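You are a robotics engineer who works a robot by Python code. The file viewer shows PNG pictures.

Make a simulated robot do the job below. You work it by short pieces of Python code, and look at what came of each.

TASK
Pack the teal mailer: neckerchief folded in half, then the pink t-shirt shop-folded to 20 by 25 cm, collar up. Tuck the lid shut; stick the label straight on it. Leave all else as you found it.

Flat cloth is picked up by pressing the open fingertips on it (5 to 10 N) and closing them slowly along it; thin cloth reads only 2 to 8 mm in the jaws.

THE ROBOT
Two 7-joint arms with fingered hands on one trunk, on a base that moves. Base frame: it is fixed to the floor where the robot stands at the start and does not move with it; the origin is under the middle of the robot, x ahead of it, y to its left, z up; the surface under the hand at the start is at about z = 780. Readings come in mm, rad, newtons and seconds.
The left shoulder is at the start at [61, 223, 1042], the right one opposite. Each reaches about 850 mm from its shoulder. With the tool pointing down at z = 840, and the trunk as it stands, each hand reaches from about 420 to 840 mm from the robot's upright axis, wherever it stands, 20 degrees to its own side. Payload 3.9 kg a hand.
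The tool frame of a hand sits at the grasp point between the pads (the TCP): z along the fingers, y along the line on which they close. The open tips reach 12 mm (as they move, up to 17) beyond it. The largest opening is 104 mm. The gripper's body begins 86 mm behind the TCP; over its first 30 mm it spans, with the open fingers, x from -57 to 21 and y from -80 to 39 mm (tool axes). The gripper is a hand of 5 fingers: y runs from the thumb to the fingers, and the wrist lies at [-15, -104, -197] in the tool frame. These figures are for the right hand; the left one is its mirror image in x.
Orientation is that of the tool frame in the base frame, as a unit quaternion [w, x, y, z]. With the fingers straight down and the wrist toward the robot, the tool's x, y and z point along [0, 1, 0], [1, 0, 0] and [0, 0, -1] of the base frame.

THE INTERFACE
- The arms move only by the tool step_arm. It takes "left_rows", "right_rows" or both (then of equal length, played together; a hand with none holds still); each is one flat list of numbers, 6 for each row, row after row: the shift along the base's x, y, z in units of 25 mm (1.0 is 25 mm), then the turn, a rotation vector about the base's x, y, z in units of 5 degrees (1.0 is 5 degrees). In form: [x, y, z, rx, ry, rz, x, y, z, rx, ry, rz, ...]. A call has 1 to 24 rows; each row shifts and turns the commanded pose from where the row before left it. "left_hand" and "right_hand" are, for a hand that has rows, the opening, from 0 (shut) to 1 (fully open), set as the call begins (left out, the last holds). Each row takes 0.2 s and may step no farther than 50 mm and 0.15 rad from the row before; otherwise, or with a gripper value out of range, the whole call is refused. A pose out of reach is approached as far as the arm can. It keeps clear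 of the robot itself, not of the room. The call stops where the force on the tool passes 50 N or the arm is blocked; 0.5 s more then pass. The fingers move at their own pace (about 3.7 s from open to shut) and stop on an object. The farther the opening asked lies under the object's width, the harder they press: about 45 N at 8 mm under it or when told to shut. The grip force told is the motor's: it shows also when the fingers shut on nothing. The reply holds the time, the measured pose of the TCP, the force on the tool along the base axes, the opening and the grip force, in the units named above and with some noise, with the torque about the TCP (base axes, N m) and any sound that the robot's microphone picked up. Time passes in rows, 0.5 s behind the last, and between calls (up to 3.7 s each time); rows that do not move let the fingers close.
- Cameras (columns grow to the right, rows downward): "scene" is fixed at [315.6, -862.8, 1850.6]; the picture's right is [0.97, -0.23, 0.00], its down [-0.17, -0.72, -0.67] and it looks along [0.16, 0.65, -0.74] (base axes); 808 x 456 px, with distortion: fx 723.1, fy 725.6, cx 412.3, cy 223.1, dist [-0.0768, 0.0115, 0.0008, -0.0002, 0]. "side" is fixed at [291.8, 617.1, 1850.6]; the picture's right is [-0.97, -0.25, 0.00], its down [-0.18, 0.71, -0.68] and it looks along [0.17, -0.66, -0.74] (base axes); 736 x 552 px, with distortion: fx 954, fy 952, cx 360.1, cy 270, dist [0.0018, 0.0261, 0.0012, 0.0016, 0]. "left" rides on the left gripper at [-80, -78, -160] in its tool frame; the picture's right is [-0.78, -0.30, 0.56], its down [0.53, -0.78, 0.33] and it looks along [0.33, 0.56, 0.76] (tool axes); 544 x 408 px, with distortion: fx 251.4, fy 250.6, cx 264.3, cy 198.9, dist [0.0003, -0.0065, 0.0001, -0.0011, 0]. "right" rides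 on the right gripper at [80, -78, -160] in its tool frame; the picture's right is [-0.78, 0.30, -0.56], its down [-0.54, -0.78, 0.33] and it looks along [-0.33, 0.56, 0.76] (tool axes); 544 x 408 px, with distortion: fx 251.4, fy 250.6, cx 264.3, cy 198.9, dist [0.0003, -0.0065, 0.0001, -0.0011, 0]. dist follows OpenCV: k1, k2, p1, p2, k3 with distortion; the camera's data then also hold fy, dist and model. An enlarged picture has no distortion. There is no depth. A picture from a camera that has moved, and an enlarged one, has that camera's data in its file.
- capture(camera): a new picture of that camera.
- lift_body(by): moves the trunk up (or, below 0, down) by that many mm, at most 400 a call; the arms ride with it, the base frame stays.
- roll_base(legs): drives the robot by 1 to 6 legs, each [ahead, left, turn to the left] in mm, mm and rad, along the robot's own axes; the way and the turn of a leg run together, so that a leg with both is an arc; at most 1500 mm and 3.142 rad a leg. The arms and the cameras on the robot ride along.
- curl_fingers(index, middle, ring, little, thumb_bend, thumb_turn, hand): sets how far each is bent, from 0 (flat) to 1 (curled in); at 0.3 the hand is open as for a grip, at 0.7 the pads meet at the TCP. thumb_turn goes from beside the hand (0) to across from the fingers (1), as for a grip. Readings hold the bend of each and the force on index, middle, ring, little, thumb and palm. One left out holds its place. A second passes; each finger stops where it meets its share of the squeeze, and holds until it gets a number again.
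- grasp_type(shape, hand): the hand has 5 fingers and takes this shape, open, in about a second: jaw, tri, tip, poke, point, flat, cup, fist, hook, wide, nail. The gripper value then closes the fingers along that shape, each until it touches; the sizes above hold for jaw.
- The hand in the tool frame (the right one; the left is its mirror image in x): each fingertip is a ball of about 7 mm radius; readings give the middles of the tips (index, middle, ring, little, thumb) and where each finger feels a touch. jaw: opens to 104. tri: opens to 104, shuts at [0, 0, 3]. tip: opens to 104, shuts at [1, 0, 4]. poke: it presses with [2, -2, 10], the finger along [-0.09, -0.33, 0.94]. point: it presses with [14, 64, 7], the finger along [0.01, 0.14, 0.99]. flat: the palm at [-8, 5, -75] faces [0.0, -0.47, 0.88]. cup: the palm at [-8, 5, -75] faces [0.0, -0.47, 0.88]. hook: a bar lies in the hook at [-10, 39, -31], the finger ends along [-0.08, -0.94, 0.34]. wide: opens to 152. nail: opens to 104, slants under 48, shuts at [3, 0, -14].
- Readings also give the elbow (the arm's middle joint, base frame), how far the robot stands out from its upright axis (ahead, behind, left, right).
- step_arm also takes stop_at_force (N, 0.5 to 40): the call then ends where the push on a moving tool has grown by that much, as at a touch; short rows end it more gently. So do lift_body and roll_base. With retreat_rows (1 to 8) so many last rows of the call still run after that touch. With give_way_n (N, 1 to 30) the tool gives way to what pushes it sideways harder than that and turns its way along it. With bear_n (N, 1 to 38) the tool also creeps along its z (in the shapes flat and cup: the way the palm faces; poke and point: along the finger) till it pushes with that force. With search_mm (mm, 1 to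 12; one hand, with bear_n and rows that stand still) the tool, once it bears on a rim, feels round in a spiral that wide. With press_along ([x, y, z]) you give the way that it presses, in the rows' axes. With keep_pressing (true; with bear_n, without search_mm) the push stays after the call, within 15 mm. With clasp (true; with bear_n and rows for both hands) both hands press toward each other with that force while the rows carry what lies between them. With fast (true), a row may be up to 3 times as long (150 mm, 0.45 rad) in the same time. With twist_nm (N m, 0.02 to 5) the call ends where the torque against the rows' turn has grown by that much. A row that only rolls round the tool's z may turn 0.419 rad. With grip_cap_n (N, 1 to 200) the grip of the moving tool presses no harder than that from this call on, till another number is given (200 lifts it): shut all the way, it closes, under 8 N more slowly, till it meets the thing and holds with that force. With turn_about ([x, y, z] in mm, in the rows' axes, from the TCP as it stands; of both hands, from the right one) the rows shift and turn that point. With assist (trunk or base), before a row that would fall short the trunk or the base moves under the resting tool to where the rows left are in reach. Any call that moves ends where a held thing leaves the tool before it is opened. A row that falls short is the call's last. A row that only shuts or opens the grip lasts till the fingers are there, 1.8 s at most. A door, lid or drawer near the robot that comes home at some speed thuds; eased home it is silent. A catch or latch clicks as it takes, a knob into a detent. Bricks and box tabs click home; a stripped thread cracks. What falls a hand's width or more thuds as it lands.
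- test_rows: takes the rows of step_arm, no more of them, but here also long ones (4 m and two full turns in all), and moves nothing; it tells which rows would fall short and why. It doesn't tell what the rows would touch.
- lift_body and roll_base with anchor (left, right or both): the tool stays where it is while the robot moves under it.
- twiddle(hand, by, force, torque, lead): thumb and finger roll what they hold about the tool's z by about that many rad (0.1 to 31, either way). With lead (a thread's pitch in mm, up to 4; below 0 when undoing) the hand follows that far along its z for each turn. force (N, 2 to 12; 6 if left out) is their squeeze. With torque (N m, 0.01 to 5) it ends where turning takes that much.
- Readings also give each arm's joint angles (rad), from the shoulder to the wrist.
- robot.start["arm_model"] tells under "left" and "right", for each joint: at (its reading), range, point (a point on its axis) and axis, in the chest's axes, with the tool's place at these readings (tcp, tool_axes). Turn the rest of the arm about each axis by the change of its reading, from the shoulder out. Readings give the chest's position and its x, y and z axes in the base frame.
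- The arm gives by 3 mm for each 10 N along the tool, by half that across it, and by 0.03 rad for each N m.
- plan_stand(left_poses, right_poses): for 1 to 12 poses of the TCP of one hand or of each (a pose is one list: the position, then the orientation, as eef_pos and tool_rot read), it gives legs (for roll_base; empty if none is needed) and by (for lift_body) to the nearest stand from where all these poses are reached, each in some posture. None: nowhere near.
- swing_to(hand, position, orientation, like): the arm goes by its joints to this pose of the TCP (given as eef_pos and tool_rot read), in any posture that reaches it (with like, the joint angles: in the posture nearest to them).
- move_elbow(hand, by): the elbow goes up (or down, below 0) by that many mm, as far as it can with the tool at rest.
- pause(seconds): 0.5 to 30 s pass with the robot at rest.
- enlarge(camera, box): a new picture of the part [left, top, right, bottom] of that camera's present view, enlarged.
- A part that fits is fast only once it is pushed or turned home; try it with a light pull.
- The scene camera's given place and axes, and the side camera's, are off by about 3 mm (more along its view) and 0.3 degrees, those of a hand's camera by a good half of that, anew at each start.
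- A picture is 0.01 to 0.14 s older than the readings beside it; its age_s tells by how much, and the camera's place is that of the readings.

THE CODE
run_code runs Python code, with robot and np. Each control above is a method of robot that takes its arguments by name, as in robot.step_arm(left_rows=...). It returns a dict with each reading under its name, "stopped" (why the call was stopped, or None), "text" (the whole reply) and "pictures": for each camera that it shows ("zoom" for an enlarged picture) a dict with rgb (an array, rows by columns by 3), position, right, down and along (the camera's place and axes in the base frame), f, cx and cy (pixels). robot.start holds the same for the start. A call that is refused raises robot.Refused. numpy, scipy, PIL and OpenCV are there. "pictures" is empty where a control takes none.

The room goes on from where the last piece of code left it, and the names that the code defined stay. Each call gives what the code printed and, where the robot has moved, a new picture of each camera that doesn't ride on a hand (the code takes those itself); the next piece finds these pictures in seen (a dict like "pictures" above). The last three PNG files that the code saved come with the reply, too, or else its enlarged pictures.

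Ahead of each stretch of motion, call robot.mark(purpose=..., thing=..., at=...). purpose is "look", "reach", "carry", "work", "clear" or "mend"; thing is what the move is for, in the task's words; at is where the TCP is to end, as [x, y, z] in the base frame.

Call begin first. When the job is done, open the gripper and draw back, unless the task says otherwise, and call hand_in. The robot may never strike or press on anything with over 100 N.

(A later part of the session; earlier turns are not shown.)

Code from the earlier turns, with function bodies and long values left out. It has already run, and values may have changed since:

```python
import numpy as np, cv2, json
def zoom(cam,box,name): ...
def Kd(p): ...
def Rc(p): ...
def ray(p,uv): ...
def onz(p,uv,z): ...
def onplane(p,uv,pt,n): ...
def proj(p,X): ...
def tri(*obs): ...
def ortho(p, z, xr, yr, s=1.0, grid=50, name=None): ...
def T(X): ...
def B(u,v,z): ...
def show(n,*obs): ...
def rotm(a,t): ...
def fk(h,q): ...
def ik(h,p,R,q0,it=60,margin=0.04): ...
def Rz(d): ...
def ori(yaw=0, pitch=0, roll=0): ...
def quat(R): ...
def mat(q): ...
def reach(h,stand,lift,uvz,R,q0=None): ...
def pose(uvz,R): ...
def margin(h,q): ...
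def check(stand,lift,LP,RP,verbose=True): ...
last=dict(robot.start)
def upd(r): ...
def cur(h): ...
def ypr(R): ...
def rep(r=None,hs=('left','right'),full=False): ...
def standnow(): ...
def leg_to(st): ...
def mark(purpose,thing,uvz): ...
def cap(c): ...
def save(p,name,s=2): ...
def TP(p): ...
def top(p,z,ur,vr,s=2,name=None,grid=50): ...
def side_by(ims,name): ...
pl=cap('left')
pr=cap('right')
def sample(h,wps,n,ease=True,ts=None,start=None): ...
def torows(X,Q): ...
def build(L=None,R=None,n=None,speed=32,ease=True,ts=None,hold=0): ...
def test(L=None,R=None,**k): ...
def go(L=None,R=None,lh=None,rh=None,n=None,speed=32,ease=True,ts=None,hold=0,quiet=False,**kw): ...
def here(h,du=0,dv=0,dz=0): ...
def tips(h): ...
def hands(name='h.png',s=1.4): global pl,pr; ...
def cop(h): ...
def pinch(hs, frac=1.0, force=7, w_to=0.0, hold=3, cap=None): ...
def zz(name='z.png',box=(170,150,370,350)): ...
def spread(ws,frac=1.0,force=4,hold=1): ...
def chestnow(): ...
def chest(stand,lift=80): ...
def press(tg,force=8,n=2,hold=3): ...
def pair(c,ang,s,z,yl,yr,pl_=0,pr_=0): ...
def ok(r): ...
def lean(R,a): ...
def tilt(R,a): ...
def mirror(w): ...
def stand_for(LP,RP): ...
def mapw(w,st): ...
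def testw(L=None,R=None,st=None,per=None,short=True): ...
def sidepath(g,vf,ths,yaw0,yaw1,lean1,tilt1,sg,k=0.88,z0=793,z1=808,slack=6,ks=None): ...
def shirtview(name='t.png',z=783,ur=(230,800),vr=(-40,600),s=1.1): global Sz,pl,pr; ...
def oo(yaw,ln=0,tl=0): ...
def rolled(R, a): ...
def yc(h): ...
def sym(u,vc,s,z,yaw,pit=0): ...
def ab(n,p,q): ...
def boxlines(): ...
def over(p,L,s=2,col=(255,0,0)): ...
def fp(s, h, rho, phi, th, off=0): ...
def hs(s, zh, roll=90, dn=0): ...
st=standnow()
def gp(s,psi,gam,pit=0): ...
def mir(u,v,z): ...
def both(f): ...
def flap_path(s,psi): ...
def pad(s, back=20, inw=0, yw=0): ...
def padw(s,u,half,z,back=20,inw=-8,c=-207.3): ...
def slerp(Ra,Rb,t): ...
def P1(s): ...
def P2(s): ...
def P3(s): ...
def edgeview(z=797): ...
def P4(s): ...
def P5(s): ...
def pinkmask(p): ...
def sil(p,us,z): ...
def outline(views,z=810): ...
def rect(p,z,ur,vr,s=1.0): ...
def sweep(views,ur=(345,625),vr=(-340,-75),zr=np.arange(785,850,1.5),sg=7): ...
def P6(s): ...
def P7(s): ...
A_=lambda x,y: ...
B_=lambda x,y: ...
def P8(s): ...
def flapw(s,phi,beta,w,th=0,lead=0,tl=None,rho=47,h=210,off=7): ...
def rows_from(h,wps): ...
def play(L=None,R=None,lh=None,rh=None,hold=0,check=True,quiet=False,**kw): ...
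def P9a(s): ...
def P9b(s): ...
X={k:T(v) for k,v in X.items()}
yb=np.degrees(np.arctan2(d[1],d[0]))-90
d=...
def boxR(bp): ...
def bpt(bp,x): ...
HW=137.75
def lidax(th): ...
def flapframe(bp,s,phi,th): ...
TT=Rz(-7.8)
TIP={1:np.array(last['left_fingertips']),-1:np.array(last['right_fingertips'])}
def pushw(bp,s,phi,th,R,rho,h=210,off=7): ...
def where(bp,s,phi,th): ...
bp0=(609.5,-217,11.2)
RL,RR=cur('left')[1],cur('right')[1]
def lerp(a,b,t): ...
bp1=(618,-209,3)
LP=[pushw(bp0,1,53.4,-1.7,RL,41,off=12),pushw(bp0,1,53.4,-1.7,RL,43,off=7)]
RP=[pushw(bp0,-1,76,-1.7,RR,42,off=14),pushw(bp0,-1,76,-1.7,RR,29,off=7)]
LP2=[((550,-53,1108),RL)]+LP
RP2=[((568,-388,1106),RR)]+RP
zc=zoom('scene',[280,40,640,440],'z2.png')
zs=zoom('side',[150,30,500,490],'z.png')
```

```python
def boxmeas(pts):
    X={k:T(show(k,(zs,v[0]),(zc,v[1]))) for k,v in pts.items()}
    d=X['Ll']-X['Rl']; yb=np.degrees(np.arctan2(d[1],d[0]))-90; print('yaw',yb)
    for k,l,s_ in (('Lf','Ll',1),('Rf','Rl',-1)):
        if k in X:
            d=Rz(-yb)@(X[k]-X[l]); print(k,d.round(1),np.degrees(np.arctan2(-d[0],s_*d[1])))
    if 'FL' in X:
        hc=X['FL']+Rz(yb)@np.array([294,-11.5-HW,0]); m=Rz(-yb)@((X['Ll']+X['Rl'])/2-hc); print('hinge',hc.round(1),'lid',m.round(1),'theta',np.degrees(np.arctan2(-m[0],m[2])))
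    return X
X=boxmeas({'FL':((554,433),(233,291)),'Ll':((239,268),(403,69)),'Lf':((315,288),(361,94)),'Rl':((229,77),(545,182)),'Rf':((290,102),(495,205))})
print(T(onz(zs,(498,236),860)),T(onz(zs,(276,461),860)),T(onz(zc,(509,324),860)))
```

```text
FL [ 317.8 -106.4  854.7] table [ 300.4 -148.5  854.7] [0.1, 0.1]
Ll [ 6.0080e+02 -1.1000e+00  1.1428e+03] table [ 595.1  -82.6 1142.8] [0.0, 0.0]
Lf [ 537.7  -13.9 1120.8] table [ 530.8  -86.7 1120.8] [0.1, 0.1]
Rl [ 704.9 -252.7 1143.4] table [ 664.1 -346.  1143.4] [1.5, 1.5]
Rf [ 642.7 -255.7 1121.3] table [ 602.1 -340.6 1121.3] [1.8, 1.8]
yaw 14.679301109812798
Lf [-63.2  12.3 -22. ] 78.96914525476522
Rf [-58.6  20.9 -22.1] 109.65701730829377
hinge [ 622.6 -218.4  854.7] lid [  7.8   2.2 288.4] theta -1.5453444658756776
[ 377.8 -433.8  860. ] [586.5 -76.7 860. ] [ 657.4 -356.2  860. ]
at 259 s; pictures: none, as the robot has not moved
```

```python
bp0=(621.5,-217,14.7)
def jawtips(s,w):
    y=6.3+w*0.51
    return np.array([[-5.8*s,y,3.6],[11*s,y,4],[28*s,y,0.5],[42*s,y+1,-13],[0,-7.8-w*0.5,2.6]])
def wrapw(bp,s,d,w,R,h=190,th=-1.5,gap=0):
    # the thumb tip d inside the crease; the nearest fingertip behind the lid
    eh,n=lidax(th); eh=boxR(bp)@eh; n=boxR(bp)@n; ein=boxR(bp)@np.array([0,-s,0.]); o=bpt(bp,[0,s*HW,859])
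    t=jawtips(s,w)@(TT@R).T
    p=o+eh*(h-t[4]@eh)+ein*(d-t[4]@ein)+n*(-(7.5+gap)-(t[:3]@n).max())
    return (tuple(p),R)
def inbox(bp,s,P,th=-1.5):
    eh,n=lidax(th); eh=boxR(bp)@eh; n=boxR(bp)@n; ein=boxR(bp)@np.array([0,-s,0.]); o=bpt(bp,[0,s*HW,859])
    P=np.atleast_2d(P)-o; return np.c_[P@eh,P@ein,P@n].round().astype(int)
RLw,RRw=ori(12,0,-60),ori(4,0,60)
e=boxR(bp0)@np.array([0,1.,0])
LP=[(tuple(np.array(here('left')[0])+e*42),RL),wrapw(bp0,1,-52,35,RLw,gap=3)]
RP=[(tuple(np.array(here('right')[0])-e*55),RR),wrapw(bp0,-1,-35,35,RRw,gap=3)]
for s,h,W in ((1,'left',LP),(-1,'right',RP)):
    X,Q=sample(h,W,12,True,[1,2.6]); print(h)
    for i,(x,R) in enumerate(zip(X,Q)):
        w=max(35,68-5.6*i); t=np.array([T(x+R@k) for k in jawtips(s,w)]); print(T(x).round(),inbox(bp0,s,t).tolist())
bp1=(620,-207,0)
L2=[wrapw(bp0,1,0,35,RLw),wrapw(lerp(bp0,bp1,.5),1,30,35,ori(6,0,-60)),wrapw(bp1,1,40,20,ori(0,0,-60))]
R2=[wrapw(bp0,-1,8,35,RRw),wrapw(lerp(bp0,bp1,.5),-1,32,35,ori(2,0,60)),wrapw(bp1,-1,40,20,ori(0,0,60))]
r=testw(LP+L2,RP+R2)
```

```text
left
[ 541.  -80. 1104.] [[219, -16, 16], [207, -14, 27], [195, -16, 39], [184, -28, 50], [272, -8, 79]]
[ 539.  -75. 1104.] [[221, -21, 18], [209, -19, 30], [197, -21, 42], [186, -33, 53], [270, -14, 78]]
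[ 537.  -68. 1104.] [[223, -28, 21], [211, -26, 32], [199, -28, 45], [188, -40, 55], [268, -21, 76]]
[ 534.  -59. 1104.] [[225, -37, 23], [213, -35, 35], [201, -37, 47], [190, -49, 58], [267, -31, 75]]
[ 531.  -48. 1104.] [[227, -48, 25], [215, -46, 37], [203, -48, 49], [192, -60, 59], [265, -43, 72]]
[ 530.  -40. 1104.] [[229, -56, 26], [217, -54, 38], [205, -56, 50], [194, -68, 60], [263, -51, 69]]
[ 532.  -37. 1101.] [[232, -58, 24], [218, -58, 34], [204, -62, 44], [193, -76, 52], [255, -54, 68]]
[ 536.  -34. 1093.] [[227, -58, 18], [213, -61, 25], [198, -67, 33], [188, -83, 38], [243, -55, 65]]
[ 543.  -33. 1082.] [[220, -57, 11], [204, -61, 15], [190, -69, 20], [181, -86, 23], [229, -56, 60]]
[ 550.  -33. 1071.] [[212, -54, 3], [196, -59, 6], [182, -69, 9], [174, -87, 10], [215, -55, 53]]
[ 556.  -34. 1062.] [[205, -50, -3], [190, -57, -1], [176, -68, 0], [169, -86, -1], [204, -54, 47]]
[ 561.  -34. 1056.] [[200, -48, -7], [185, -56, -7], [171, -67, -7], [165, -85, -8], [196, -53, 42]]
[ 565.  -34. 1051.] [[196, -46, -10], [181, -54, -11], [168, -66, -12], [163, -84, -14], [190, -52, 39]]
right
[ 566. -343. 1105.] [[219, 13, 64], [207, 21, 73], [195, 25, 84], [184, 20, 99], [272, 50, 115]]
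[ 566. -350. 1105.] [[221, 8, 67], [209, 15, 76], [197, 20, 87], [186, 15, 102], [270, 42, 115]]
[ 566. -359. 1105.] [[223, 0, 70], [211, 7, 79], [198, 12, 91], [188, 7, 106], [268, 32, 115]]
[ 568. -372. 1105.] [[225, -12, 74], [213, -4, 83], [201, 0, 94], [189, -5, 109], [266, 18, 115]]
[ 571. -386. 1105.] [[227, -26, 76], [215, -18, 85], [202, -13, 96], [192, -19, 111], [265, 2, 114]]
[ 578. -396. 1105.] [[229, -35, 73], [217, -28, 82], [205, -23, 93], [194, -28, 108], [263, -10, 108]]
[ 589. -397. 1102.] [[232, -38, 62], [218, -33, 70], [204, -32, 81], [193, -40, 94], [255, -15, 99]]
[ 604. -398. 1094.] [[228, -41, 46], [213, -40, 53], [198, -42, 62], [187, -54, 73], [243, -20, 88]]
[ 620. -398. 1083.] [[221, -42, 29], [205, -44, 35], [190, -50, 42], [180, -65, 50], [229, -25, 75]]
[ 634. -397. 1072.] [[212, -43, 14], [197, -47, 18], [182, -55, 23], [174, -72, 29], [215, -29, 62]]
[ 646. -396. 1063.] [[205, -42, 2], [190, -48, 5], [176, -58, 8], [169, -76, 13], [204, -32, 51]]
[ 654. -394. 1056.] [[200, -41, -7], [185, -49, -5], [171, -59, -2], [165, -77, 1], [196, -34, 42]]
[ 661. -392. 1051.] [[196, -40, -13], [181, -48, -12], [168, -60, -10], [163, -78, -8], [190, -35, 36]]
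per 4 | right hand would fall short: row 8, 9 (row 8: joint 4 at its end (1 is at the shoulder); short by 4.0 mm and 0.052 rad; another posture of the arm reaches the last pose; with assist the robot looks for a place from which the rows are in reach)
at 259 s; pictures: scene, side
```

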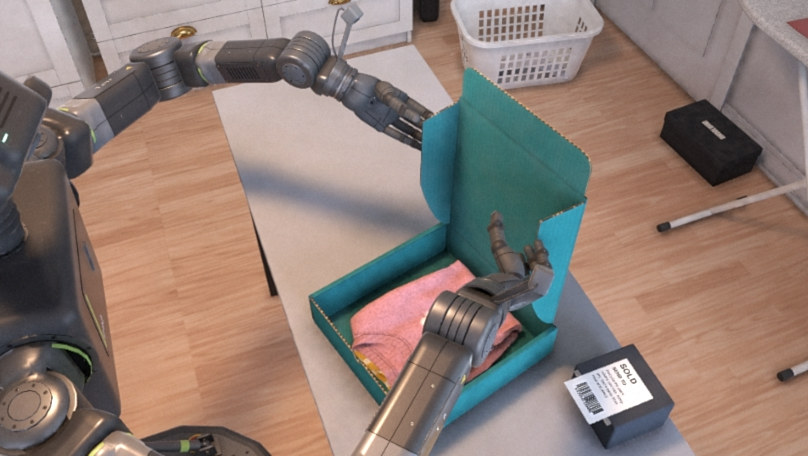

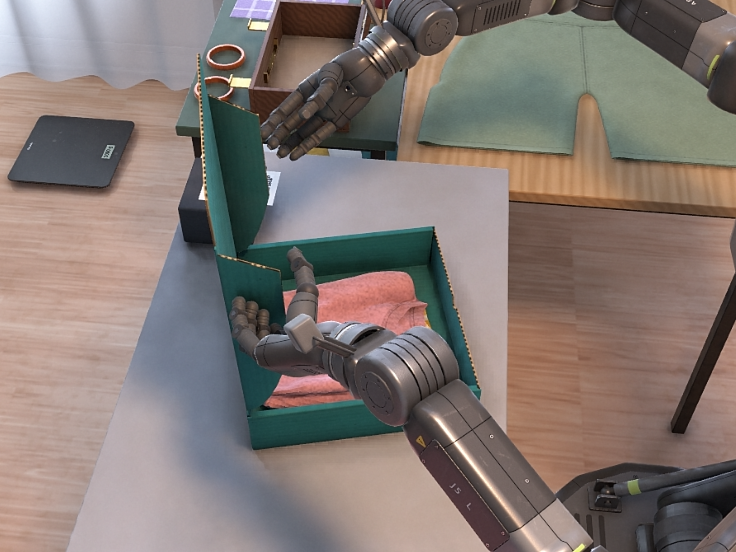

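```python
RRw=ori(-6,0,60)
RP=[(tuple(np.array(here('right')[0])-e*58+np.array([4,0,0])),RR),wrapw(bp0,-1,-36,35,RRw,gap=3)]
R2=[wrapw(bp0,-1,8,35,RRw),wrapw(lerp(bp0,bp1,.5),-1,32,35,ori(-3,0,60)),wrapw(bp1,-1,40,20,ori(0,0,60))]
r=testw(LP+L2,RP+R2)
if ok(r):
    mark('mend','side flaps of the teal mailer\'s lid (new hold round the creases)',RP[-1][0])
    go(LP,RP,lh=0.34,rh=0.34,n=12,ts=[1,2.6])
hands('c.png'); zc=zoom('scene',[280,40,640,440],'z2.png'); zs=zoom('side',[150,30,500,490],'z.png')
```

```text
per 4 | every row is in reach
t 260.7 stopped: stopped in row 8 (left hand): the held thing left the tool; the commanded pose is now the measured one
   left joints allow a turn about the tool's z of : [6.283, -2.094]
   right joints allow a turn about the tool's z of : [1.396, -2.618]
   stopped in row 8 (left hand) : the held thing left the tool; the commanded pose is now the measured one
  left [ 530.8  -44.  1102.9] ypr [112.8 -90.2 -44.8] F [-1.2 -0.5 -1.1] w 34.9 grip 0.1 ff [0.0, 0.0, 0.1, 0.0, 0.1, 0.0] elbow [ 142.  280. 1082.]
  right [ 578.1 -393.  1104.6] ypr [-112.7  -90.1   44.5] F [-0.9  0.5 -0.1] w 35.3 grip 0.1 ff [0.1, 0.1, 0.1, 0.0, 0.0, 0.0] elbow [ 155. -680. 1134.]
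z2.png (455, 808, 3) 814.7 349.0 208.3
z.png (550, 736, 3) 1138.8 410.1 287.3
at 261 s; pictures: scene, side, c.png, z2.png, z.png
```

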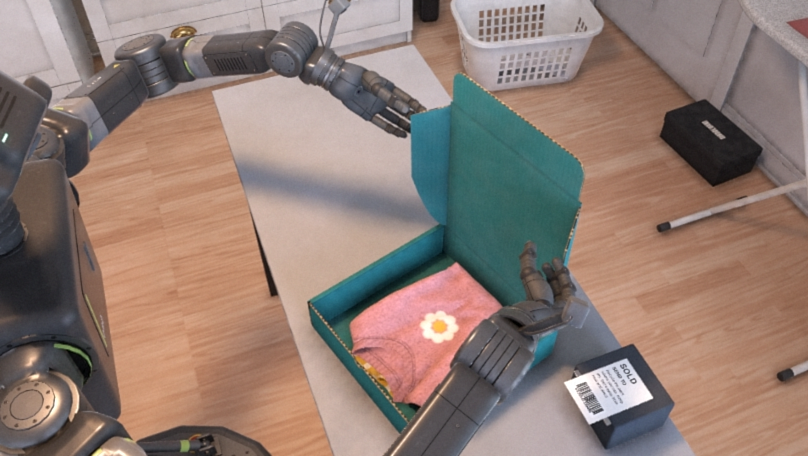

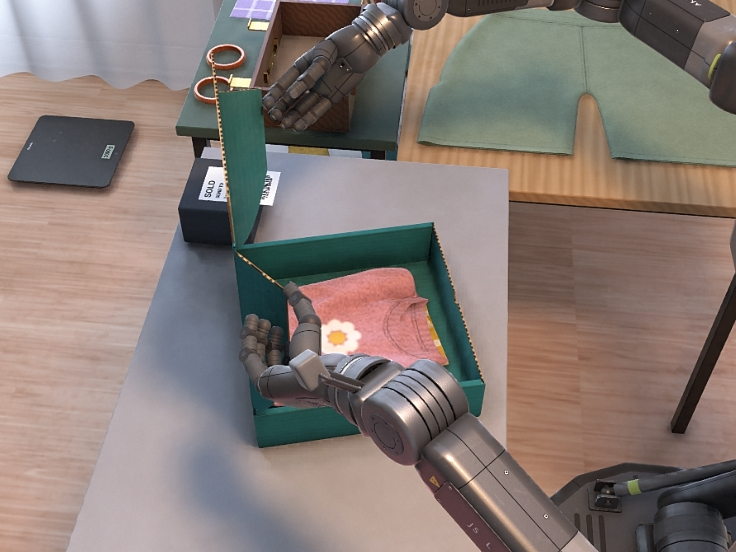

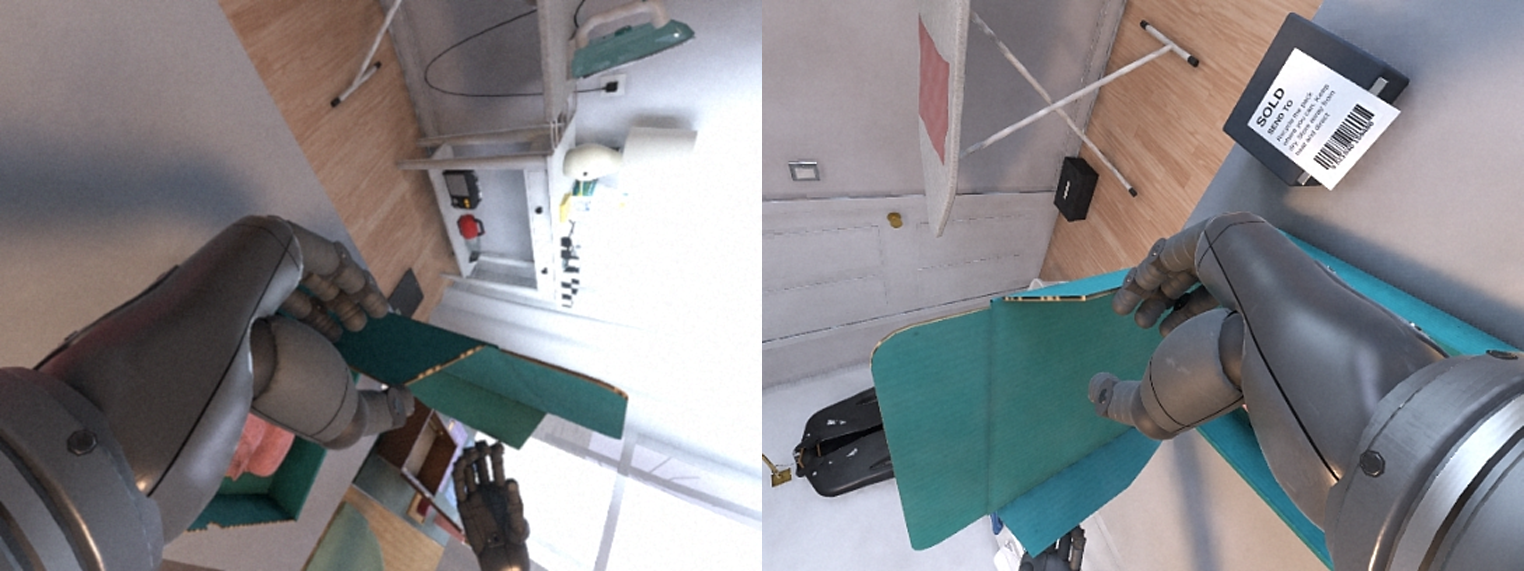

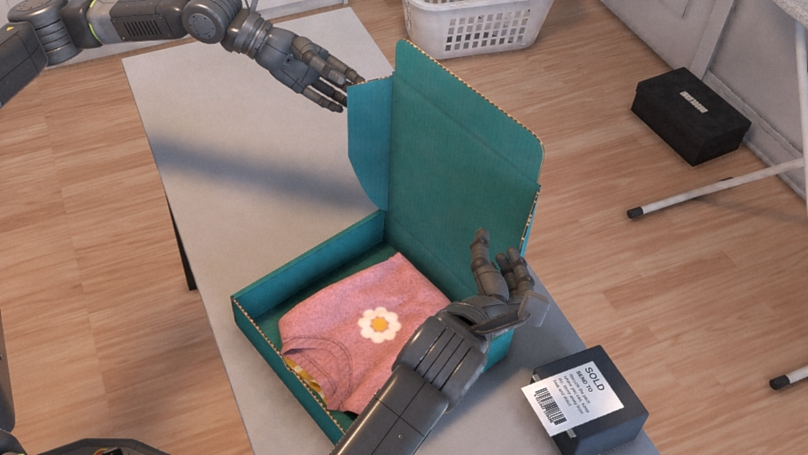

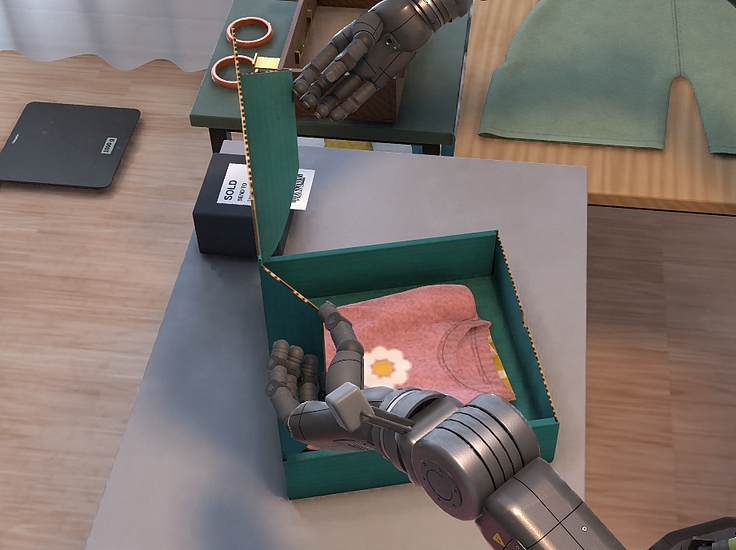

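```python
X=boxmeas({'FL':((557,421),(231,297)),'Ll':((261,263),(393,74)),'Lf':((319,309),(348,86)),'Rl':((240,72),(540,188)),'Rf':((291,71),(520,247))})
print(T(onz(zs,(497,231),860)),T(onz(zs,(283,460),860)))
print(tips('left'),tips('right'))
```

```text
FL [ 315.2 -119.7  858.7] table [ 296.  -161.4  858.7] [2.0, 2.0]
Ll [ 583.8  -10.2 1144.2] table [ 577.   -89.3 1144.2] [0.1, 0.1]
Lf [ 525.8    8.4 1120.2] table [ 522.1  -63.  1120.2] [1.5, 1.5]
Rl [ 695.4 -261.4 1144.6] table [ 653.5 -353.4 1144.6] [0.7, 0.7]
Rf [ 657.6 -315.8 1111.4] table [ 608.7 -402.1 1111.4] [3.2, 3.2]
yaw 16.154346960619392
Lf [-45.4  40.5 -24. ] 48.24877048895879
Rf [-56.6 -34.3 -33.2] 58.765854072208576
hinge [ 619.9 -223.   858.7] lid [ -4.    2.8 285.7] theta 0.8091482174379754
[ 379.6 -442.5  860. ] [579.5 -78.8 860. ]
[[ 552.5  -39.  1089.4]
 [ 540.9  -43.3 1077.1]
 [ 528.7  -44.4 1065.6]
 [ 516.8  -37.1 1053.8]
 [ 512.9  -55.8 1123.4]] [[ 599.2 -397.3 1091.9]
 [ 588.7 -393.6 1079.1]
 [ 576.1 -391.4 1067.7]
 [ 562.5 -400.8 1056.1]
 [ 563.2 -383.6 1122.6]]
at 261 s; pictures: none, as the robot has not moved
```

```python
bp0=(619.5,-222.5,16.2); bp1=(620,-208,0)
FT={s:np.array([[-12*s,96.5,-24.5],[11*s,106,-19],[32.3*s,97.4,-24],[55*s,76.8,-36],[-42*s,55.5,-46.5]]) for s in (1,-1)}
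def fh(s,yaw=0,back=50,inw=16,yw=7): return Rz(yaw)@pad(s,back,inw,yw)
def flatw(bp,s,phi,th,R,rho=42,h=205,gap=0):
    # the middle finger against the flap: its tip on the face, or its pad side on the free edge
    o,eh,er,eo=flapframe(bp,s,phi,th); M=TT@R; tip=M@FT[s][1]
    back=-M@np.array([0,np.cos(np.radians(36)),np.sin(np.radians(36))])   # from the tip along the finger
    k=(back@eo)/(back@er)
    off=7+max(0,-k*(62-rho))+gap
    return (tuple(o+h*eh+rho*er+off*eo-tip),R)
def yh(s,bp): return bp[2]*(0.5 if s==1 else 0.8)
def PF(s):
    p0=48 if s==1 else 59
    W=[flatw(bp0,s,p0,0.8,fh(s,yh(s,bp0)),gap=30,rho=55),flatw(bp0,s,p0,0.8,fh(s,yh(s,bp0)),rho=46,gap=3)]
    for t,tb in ((0.35,0),(0.7,0.1),(0.95,0.45),(1,1)):
        bp=lerp(bp0,bp1,tb); W.append(flatw(bp,s,p0+(104-p0)*t,0.8+2*tb,fh(s,yh(s,bp)),rho=44-2*t))
    for th in (20,38,56): W.append(flatw(bp1,s,104,th,fh(s,0,back=50+th*0.2)))
    return W
LP,RP=PF(1),PF(-1)
r=testw(LP,RP)
for s,h,W in ((1,'left',LP),(-1,'right',RP)):
    q=last[h+'_joint angles']; print(h,q)
    for X_,R in W:
        q,ep,er,pts=reach(h,st,80,X_,R,q)
        print(np.round(X_),'err %.1f %.1f'%(ep,er),q.round(2),'elbow',pts[3].round(),'wrist',pts[5].round())
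    for k in (0,1): print(inbox(bp0,s,np.array(W[k][0])+FT[s]@(TT@W[k][1]).T,0.8).tolist())
    print('jaw at first',inbox(bp0,s,np.array(W[0][0])+jawtips(s,35)@(TT@W[0][1]).T,0.8).tolist(),'now',inbox(bp0,s,tips(h),0.8).tolist())
```

```text
per 2 | every row is in reach
left [1.356, 0.955, -1.059, 1.737, 1.414, -0.733, 2.285]
[ 489.  -90. 1136.] err 0.0 0.0 [ 1.52  0.91 -1.11  1.94  1.17 -0.96  2.57] elbow [ 162.  273. 1109.] wrist [ 329.   44. 1217.]
[ 486. -117. 1136.] err 0.0 0.0 [ 1.53  0.84 -1.13  1.95  1.1  -0.99  2.65] elbow [ 178.  259. 1110.] wrist [ 326.   18. 1217.]
[ 480. -137. 1136.] err 0.0 0.0 [ 1.54  0.8  -1.14  1.97  1.05 -1.02  2.71] elbow [ 188.  249. 1110.] wrist [ 320.   -2. 1216.]
[ 481. -147. 1136.] err 0.1 0.0 [ 1.54  0.77 -1.14  1.96  1.05 -1.02  2.71] elbow [ 194.  242. 1110.] wrist [ 323.  -11. 1216.]
[ 491. -142. 1135.] err 0.0 0.0 [ 1.54  0.78 -1.14  1.9   1.13 -0.97  2.59] elbow [ 192.  244. 1109.] wrist [ 340.    2. 1216.]
[ 504. -122. 1134.] err 0.1 0.0 [ 1.53  0.82 -1.13  1.8   1.31 -0.89  2.35] elbow [ 184.  253. 1108.] wrist [ 364.   33. 1215.]
[ 441. -123. 1105.] err 0.1 0.0 [ 1.44  0.95 -1.15  2.09  1.09 -0.84  2.55] elbow [ 149.  283. 1094.] wrist [ 297.   32. 1177.]
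[ 388. -123. 1057.] err 0.3 0.0 [ 1.27  1.06 -1.17  2.32  0.77 -0.78  2.75] elbow [ 114.  302. 1071.] wrist [ 239.   31. 1121.]
[ 350. -124.  996.] err 0.0 0.0 [ 1.01  1.11 -1.2   2.43  0.35 -0.73  2.9 ] elbow [  83.  310. 1037.] wrist [ 197.   30. 1052.]
[[229, -69, 8], [205, -65, 15], [195, -69, 36], [193, -77, 68], [281, -82, 22]]
[[229, -44, 18], [205, -40, 26], [195, -44, 47], [193, -52, 78], [281, -57, 32]]
jaw at first [[267, -27, 62], [254, -27, 73], [242, -30, 85], [232, -44, 95], [294, -19, 103]] now [[231, -57, 10], [218, -56, 22], [207, -59, 35], [195, -69, 44], [265, -52, 52]]
right [1.648, 0.965, -1.454, 1.499, 1.815, -0.578, 1.977]
[ 573. -389. 1136.] err 0.0 0.0 [ 1.66  0.83 -1.29  1.17  2.12 -0.98  1.34] elbow [ 190. -649. 1137.] wrist [ 472. -572. 1217.]
[ 560. -365. 1136.] err 0.0 0.0 [ 1.67  0.85 -1.31  1.28  2.08 -0.92  1.43] elbow [ 186. -653. 1138.] wrist [ 459. -548. 1217.]
[ 549. -351. 1136.] err 0.0 0.0 [ 1.67  0.87 -1.33  1.36  2.05 -0.88  1.5 ] elbow [ 182. -657. 1140.] wrist [ 448. -534. 1216.]
[ 539. -338. 1136.] err 0.0 0.0 [ 1.69  0.89 -1.36  1.45  1.99 -0.83  1.6 ] elbow [ 177. -661. 1142.] wrist [ 434. -518. 1216.]
[ 523. -317. 1135.] err 0.2 0.0 [ 1.75  0.92 -1.45  1.62  1.82 -0.72  1.88] elbow [ 168. -668. 1153.] wrist [ 404. -489. 1216.]
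[ 504. -294. 1134.] err 0.0 0.0 [ 1.85  0.93 -1.57  1.81  1.48 -0.66  2.35] elbow [ 162. -671. 1172.] wrist [ 364. -449. 1215.]
[ 441. -293. 1105.] err 0.0 0.0 [ 1.82  1.07 -1.61  2.1   1.15 -0.61  2.64] elbow [ 127. -698. 1158.] wrist [ 297. -448. 1177.]
[ 388. -293. 1057.] err 0.0 0.0 [ 1.66  1.18 -1.62  2.33  0.72 -0.61  2.91] elbow [  99. -716. 1130.] wrist [ 239. -447. 1121.]
[ 350. -292.  996.] err 0.0 0.0 [ 1.07  1.21 -1.27  2.43  0.32 -0.64  2.96] elbow [  70. -721. 1062.] wrist [ 197. -446. 1052.]
[[229, -66, 21], [205, -61, 27], [195, -61, 49], [193, -62, 81], [281, -76, 37]]
[[229, -39, 26], [205, -35, 33], [195, -34, 54], [193, -36, 87], [281, -50, 43]]
jaw at first [[267, -14, 66], [254, -12, 76], [242, -13, 89], [232, -25, 101], [294, 2, 104]] now [[234, -24, 65], [221, -18, 74], [210, -12, 86], [199, -18, 102], [265, -1, 95]]
at 261 s; pictures: scene, side
```

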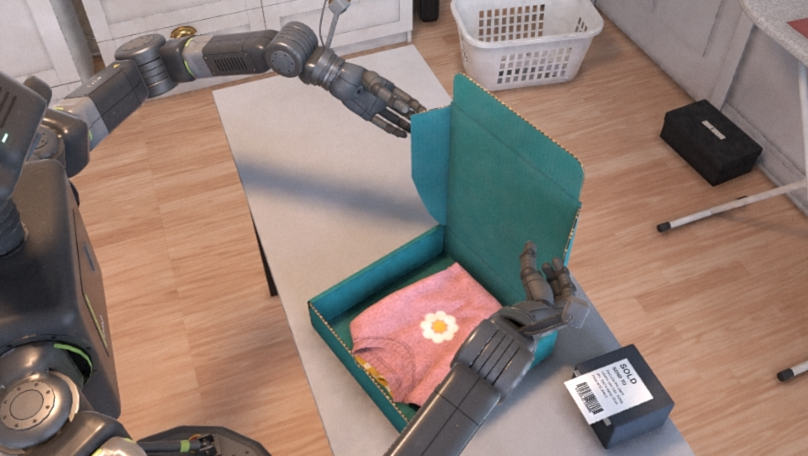

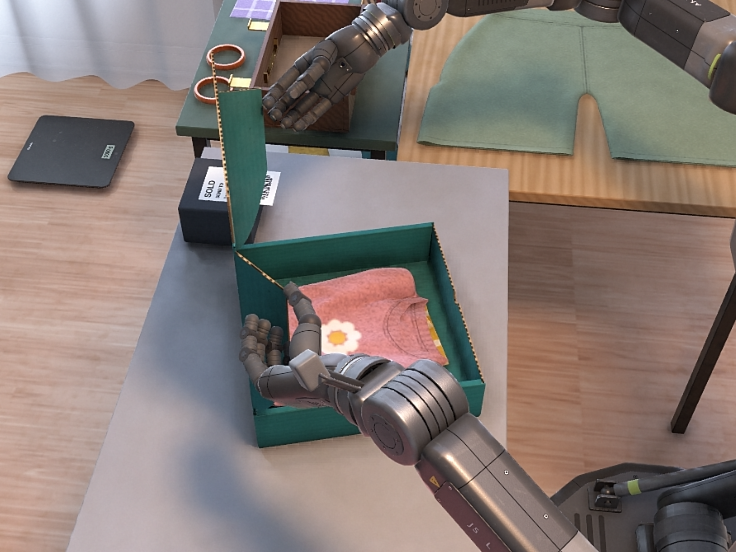

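```python
def clear(bp,s,phi,th,P):
    o,eh,er,eo=flapframe(bp,s,phi,th); P=np.atleast_2d(P)-o; h_,r_,o_=P@eh,P@er,P@eo
    hm=278-23*np.clip(r_,0,62)/62
    return np.sqrt((r_-np.clip(r_,0,62))**2+np.maximum(0,h_-hm)**2+o_**2)-8.5
W0={}
for s,h,out in ((1,'left',42),(-1,'right',22)):
    p0=48 if s==1 else 59
    X_,R=PF(s)[0]; X_=np.array(X_)+boxR(bp0)@np.array([0,s*out,0]); W0[s]=(tuple(X_),R)
    arc=np.array([[x*s,y,z] for x in (-6,11,28) for y,z in ((24,4),(42,4),(59,4),(74,0),(88,-6),(100,-16))]+[[0,-25,3],[-20*s,0,-5],[-35*s,30,-20]])
    print(h,X_.round(),'arc clear',clear(bp0,s,p0,0.8,X_+arc@(TT@R).T).min().round())
    Xs,Q=sample(h,[W0[s]],6)
    print('  path',[clear(bp0,s,p0,0.8,T(x)+jawtips(s,35)@(TT@R_).T).min().round() for x,R_ in zip(Xs,Q)])
```

```text
left [ 477.  -50. 1136.] arc clear 22.0
  path [np.float64(6.0), np.float64(10.0), np.float64(11.0), np.float64(12.0), np.float64(16.0), np.float64(22.0), np.float64(26.0)]
right [ 579. -410. 1136.] arc clear 2.0
  path [np.float64(6.0), np.float64(5.0), np.float64(4.0), np.float64(4.0), np.float64(4.0), np.float64(7.0), np.float64(9.0)]
at 261 s; pictures: none, as the robot has not moved
```

```python
W0[-1]=(tuple(np.array(W0[-1][0])+boxR(bp0)@np.array([-4,-11,0])),W0[-1][1])
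W0[1]=(tuple(np.array(W0[1][0])+boxR(bp0)@np.array([0,-6,0])),W0[1][1])
mark('mend','side flaps of the teal mailer\'s lid (press them in with the finger pads)',PF(-1)[1][0])
if ok(test([W0[1]],[W0[-1]])):
    r=go([W0[1]],[W0[-1]],n=5)
    if not r.get('stopped'):
        upd(robot.grasp_type(shape='flat',hand='left')); r=upd(robot.grasp_type(shape='flat',hand='right'))
hands('c.png'); zc=zoom('scene',[280,40,640,440],'z2.png'); zs=zoom('side',[150,30,500,490],'z.png')
```

```text
rows 4 | every row is in reach
left fingertips at the last pose, as now bent (base frame): [[503.0, 20.0, 1124.0], [493.0, 17.0, 1112.0], [481.0, 15.0, 1099.0], [468.0, 23.0, 1089.0], [466.0, -7.0, 1153.0]]
right fingertips at the last pose, as now bent (base frame): [[653.0, -335.0, 1125.0], [643.0, -338.0, 1111.0], [632.0, -345.0, 1099.0], [626.0, -359.0, 1088.0], [611.0, -336.0, 1151.0]]
t 262.2 stopped: None
   left joints allow a turn about the tool's z of : [6.283, -1.92]
   right joints allow a turn about the tool's z of : [0.698, -1.745]
  left [ 479.   -55.  1135.6] ypr [104.9 -77.7 -49.9] F [-0.9 -0.5 -1.1] w 34.6 grip 0.0 ff [0.0, 0.1, 0.0, 0.0, 0.1, 0.0] elbow [ 132.  292. 1107.]
  right [ 578.1 -421.4 1136.4] ypr [-83.8 -78.1  50. ] F [-0.6  0.4 -0.2] w 35.3 grip 0.1 ff [0.0, 0.0, 0.0, 0.1, 0.0, 0.0] elbow [ 188. -650. 1136.]
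z2.png (455, 808, 3) 814.7 349.0 208.3
z.png (550, 736, 3) 1138.8 410.1 287.3
at 264 s; pictures: scene, side, c.png, z2.png, z.png
```

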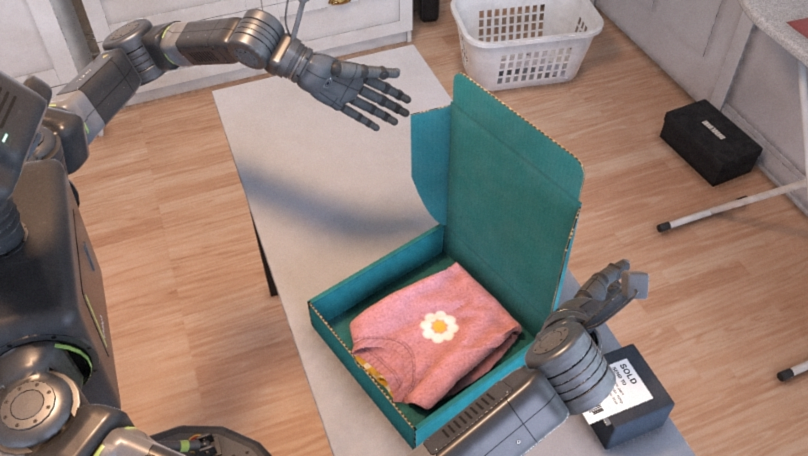

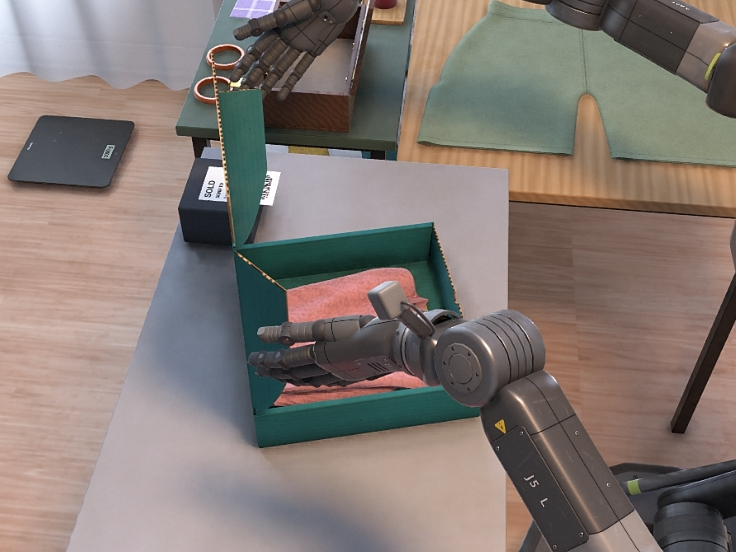

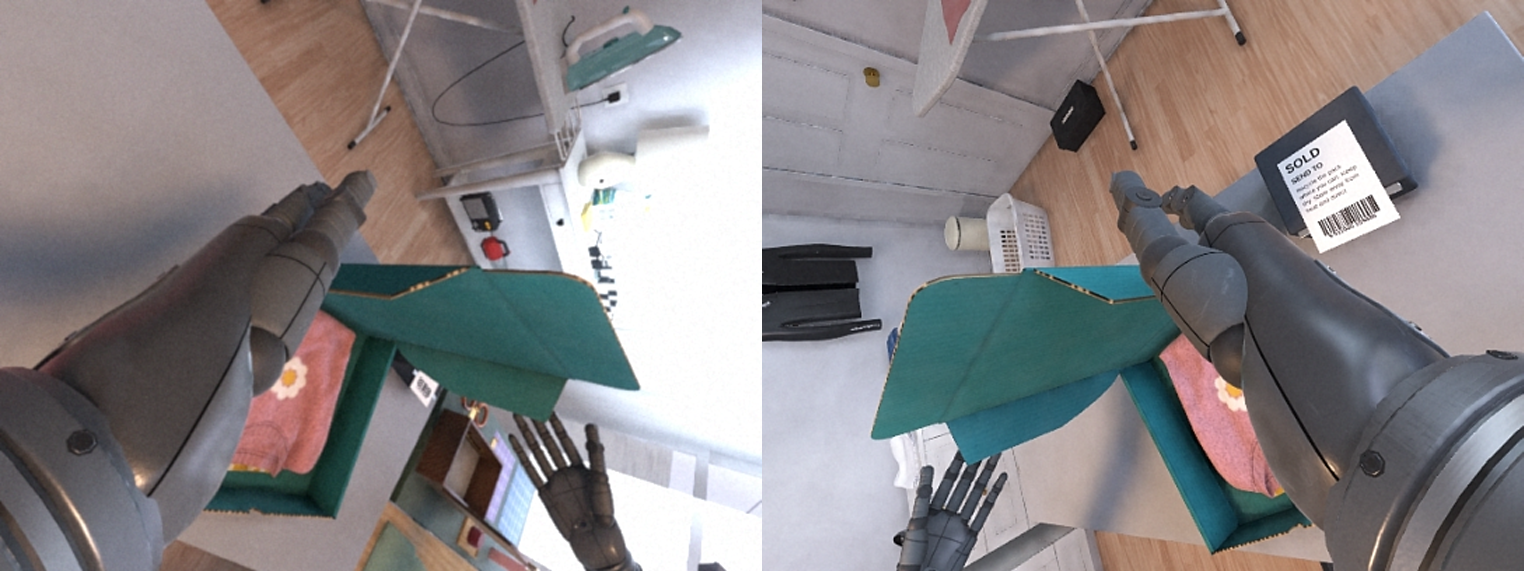

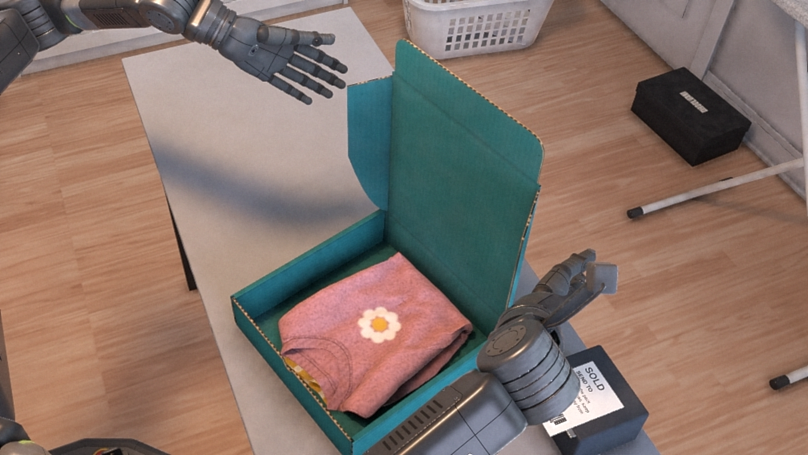

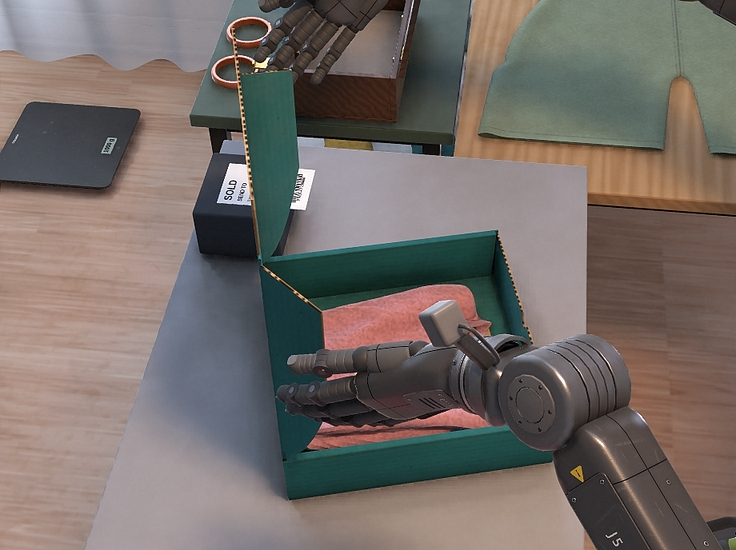

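```python
s=1.4
Lf=T(show('Lf',(pl,(394/s,298/s)),(pr,(202/s,463/s)),(zs,(322,311)),(zc,(348,86))))
Rf=T(show('Rf',(pl,(549/s,423/s)),(pr,(351/s,303/s)),(zs,(292,72))))
Ll=T(show('Ll',(pl,(478/s,268/s)),(zs,(261,263)),(zc,(393,74))))
Rl=T(show('Rl',(pr,(262/s,269/s)),(zs,(240,72)),(zc,(540,188))))
print(inbox(bp0,1,[Lf,Ll],0.8),inbox(bp0,-1,[Rf,Rl],0.8))
```

```text
Lf [ 524.6    8.2 1118.7] table [ 520.9  -63.1 1118.7] [2.1, 1.8, 0.1, 1.0]
Rf [ 656.4 -312.3 1117. ] table [ 607.9 -398.5 1117. ] [2.4, 1.1, 2.4]
Ll [ 583.3  -11.4 1144.5] table [ 576.4  -90.5 1144.5] [1.6, 1.4, 0.6]
Rl [ 695.  -261.  1145.2] table [ 653.1 -352.9 1145.2] [0.7, 0.7, 1.0]
[[260 -43  47]
 [286  -1   1]] [[259 -28  57]
 [286   3   0]]
at 264 s; pictures: none, as the robot has not moved
```

```python
LP,RP=PF(1)[1:6],PF(-1)[1:6]
ts=[3,5.2,7.4,10,13.5]
if ok(test(LP,RP,ts=ts)): go(LP,RP,n=18,ts=ts,hold=2)
print(inbox(bp1,1,tips('left'),2.8).tolist(),inbox(bp1,-1,tips('right'),2.8).tolist())
hands('c.png'); zc=zoom('scene',[280,40,640,440],'z2.png'); zs=zoom('side',[150,30,500,490],'z.png')
```

```text
rows 5 | every row is in reach
left fingertips at the last pose, as now bent (base frame): [[578.0, 9.0, 1086.0], [573.0, 4.0, 1062.0], [552.0, 1.0, 1052.0], [518.0, 0.0, 1050.0], [561.0, 18.0, 1137.0]]
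right fingertips at the last pose, as now bent (base frame): [[613.0, -261.0, 1087.0], [606.0, -257.0, 1064.0], [584.0, -258.0, 1055.0], [553.0, -267.0, 1054.0], [602.0, -278.0, 1142.0]]
t 268.5 stopped: None
   left_mean force : [-1.33, 0.56, -0.73]
   left_touch : [None, None, [33.8, 95.6, -18.9], None, None]
   right_mean force : [0.1, -1.66, -0.23]
   right_touch : [[16.3, 105.1, -24.9], None, None, None, None]
   left joints allow a turn about the tool's z of : [6.283, -1.92]
   right joints allow a turn about the tool's z of : [1.92, -6.283]
  left [ 503.4 -122.2 1134.4] ypr [ 97.1 -78.1 -49.7] F [-0.9  0.8 -0.8] w 0.0 grip 0.0 ff [0.0, 0.0, 1.7, 0.0, 0.0, 0.0] elbow [ 182.  250. 1105.]
  right [ 503.3 -294.4 1134.3] ypr [-97.  -77.6  50.1] F [-0.6 -1.2  0. ] w 0.0 grip 0.1 ff [1.7, 0.1, 0.0, 0.1, 0.0, 0.1] elbow [ 161. -672. 1170.]
[[228, -1, 36], [205, 3, 43], [197, 3, 65], [196, 0, 98], [280, -13, 50]] [[228, -4, 35], [206, 0, 44], [197, 1, 65], [196, -2, 99], [280, -13, 50]]
z2.png (455, 808, 3) 814.7 349.0 208.3
z.png (550, 736, 3) 1138.8 410.1 287.3
at 269 s; pictures: scene, side, c.png, z2.png, z.png
```

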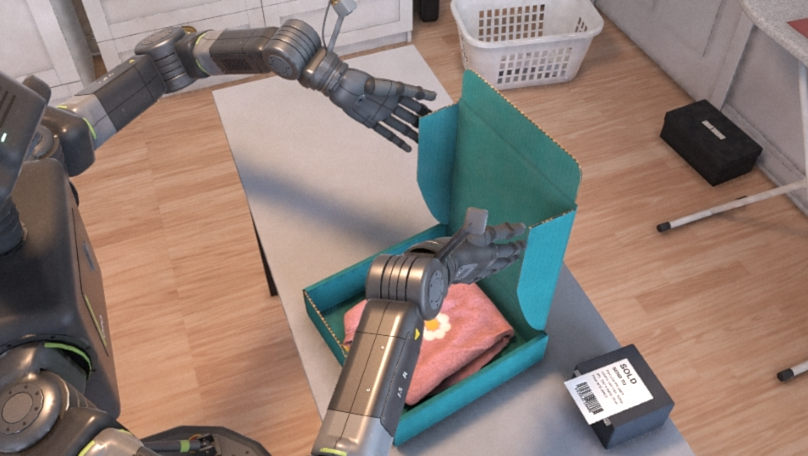

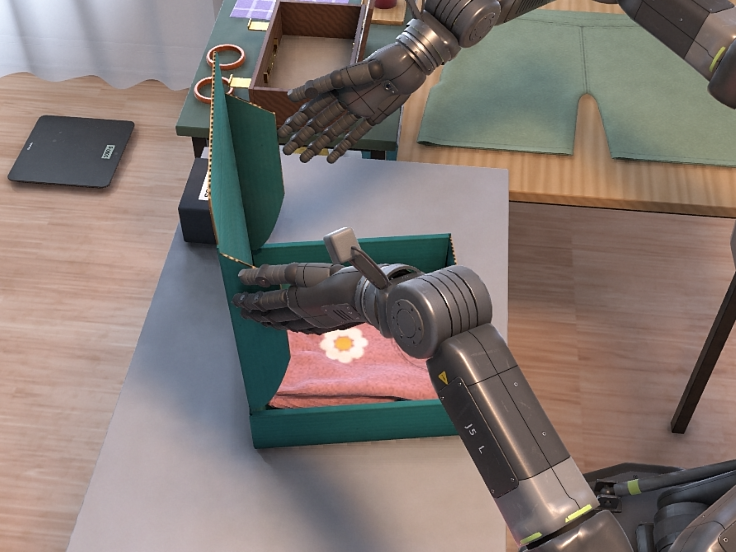

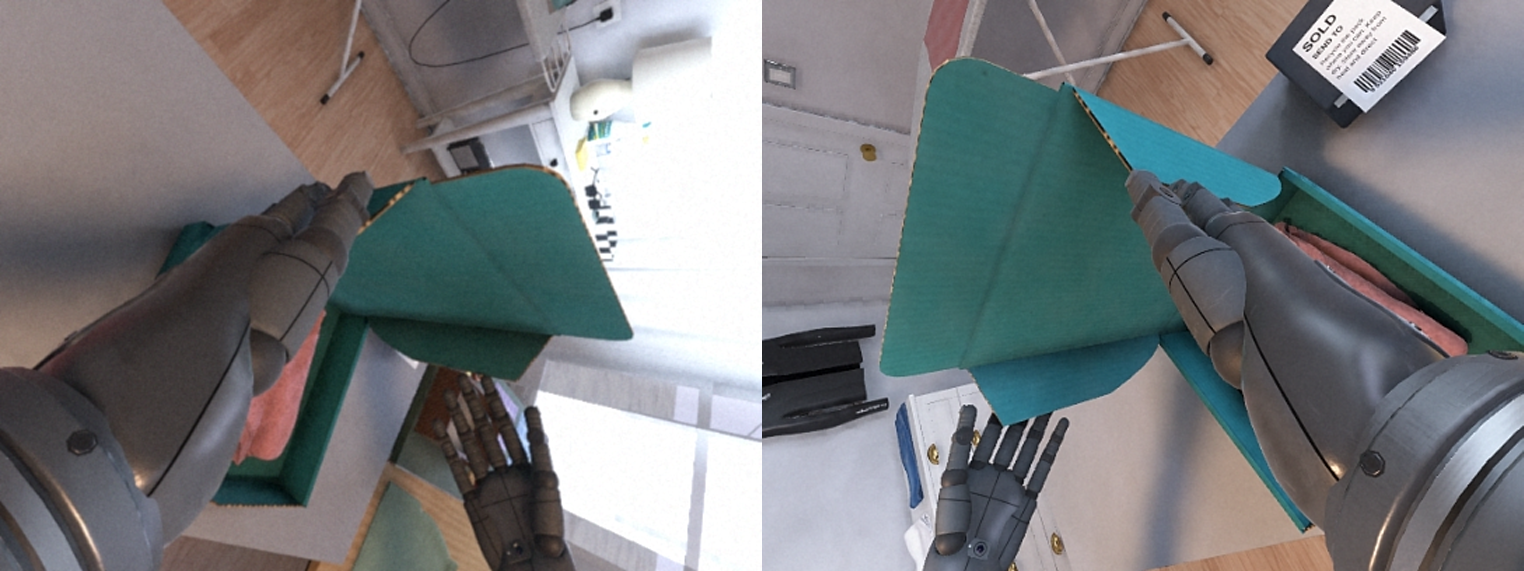

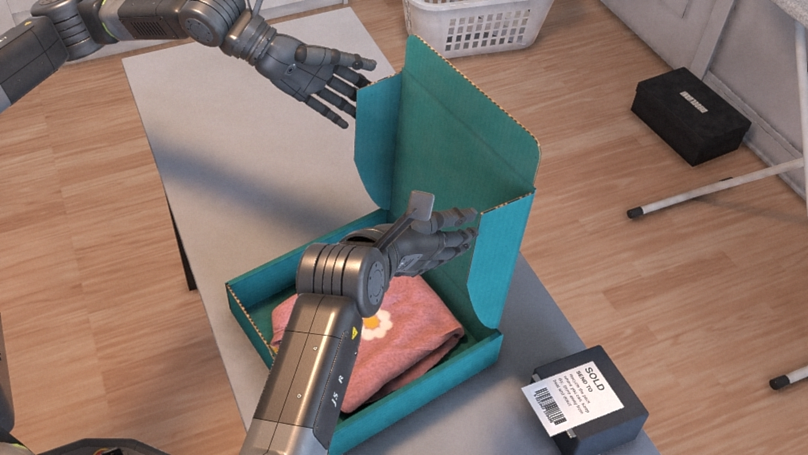

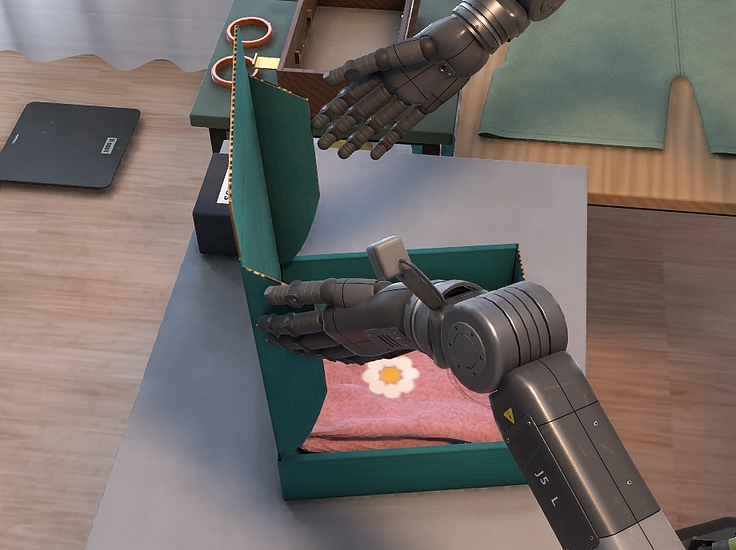

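```python
s=1.4
Lf=T(show('Lf',(pr,((1003-762)/s,423/s)),(zc,(357,90))))
Rf=T(show('Rf',(pl,(516/s,379/s)),(zs,(308,100)),(zc,(481,213))))
Ll=T(show('Ll',(pl,(422/s,179/s)),(zs,(241,264)),(zc,(402,71))))
Rl=T(show('Rl',(pr,((1065-762)/s,84/s)),(zs,(250,76)),(zc,(534,190))))
print(T(onz(zc,(226,284),859)),T(onz(zs,(517,244),860)),T(onz(zs,(279,460),860)),T(onz(zc,(502,336),860)))
d=Ll-Rl; yb=np.degrees(np.arctan2(d[1],d[0]))-90; print(yb,(Ll+Rl)/2)
FR=T(onz(zs,(517,244),860)); hc=FR+Rz(yb)@np.array([292,10+HW,0]); print(hc)
bp0=(hc[0],hc[1],yb)
print(inbox(bp0,1,[Lf,Ll],0),inbox(bp0,-1,[Rf,Rl],0))
print(inbox(bp0,1,tips('left'),0).tolist(),inbox(bp0,-1,tips('right'),0).tolist())
z=robot.enlarge(camera='right',box=[200,60,400,200])
```

```text
Lf [ 537.6    5.4 1113. ] table [ 533.4  -67.6 1113. ] [1.0, 1.0]
Rf [ 623.6 -263.  1120.1] table [ 582.1 -345.2 1120.1] [1.2, 0.7, 0.6]
Ll [ 599.1   -5.4 1143.4] table [ 592.8  -86.7 1143.4] [0.3, 1.3, 1.1]
Rl [ 687.  -262.4 1142.9] table [ 645.  -353.2 1142.9] [2.0, 3.4, 1.7]
[ 293.6 -135.2  859. ] [ 353.8 -422.6  860. ] [583.6 -78.3 860. ] [ 638.  -370.8  860. ]
11.082356009713394 [ 618.9  -219.95 1143.15]
[ 611.95428451 -221.47708264  860.        ]
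[[254 -28  48]
 [284   2  -7]] [[261  22  53]
 [284   2  -7]]
[[226, -19, 9], [202, -16, 16], [193, -20, 37], [191, -30, 68], [277, -34, 23]] [[226, 19, 62], [203, 25, 69], [193, 30, 89], [191, 34, 123], [277, 13, 81]]
at 269 s; pictures: 592_zoom.png
```

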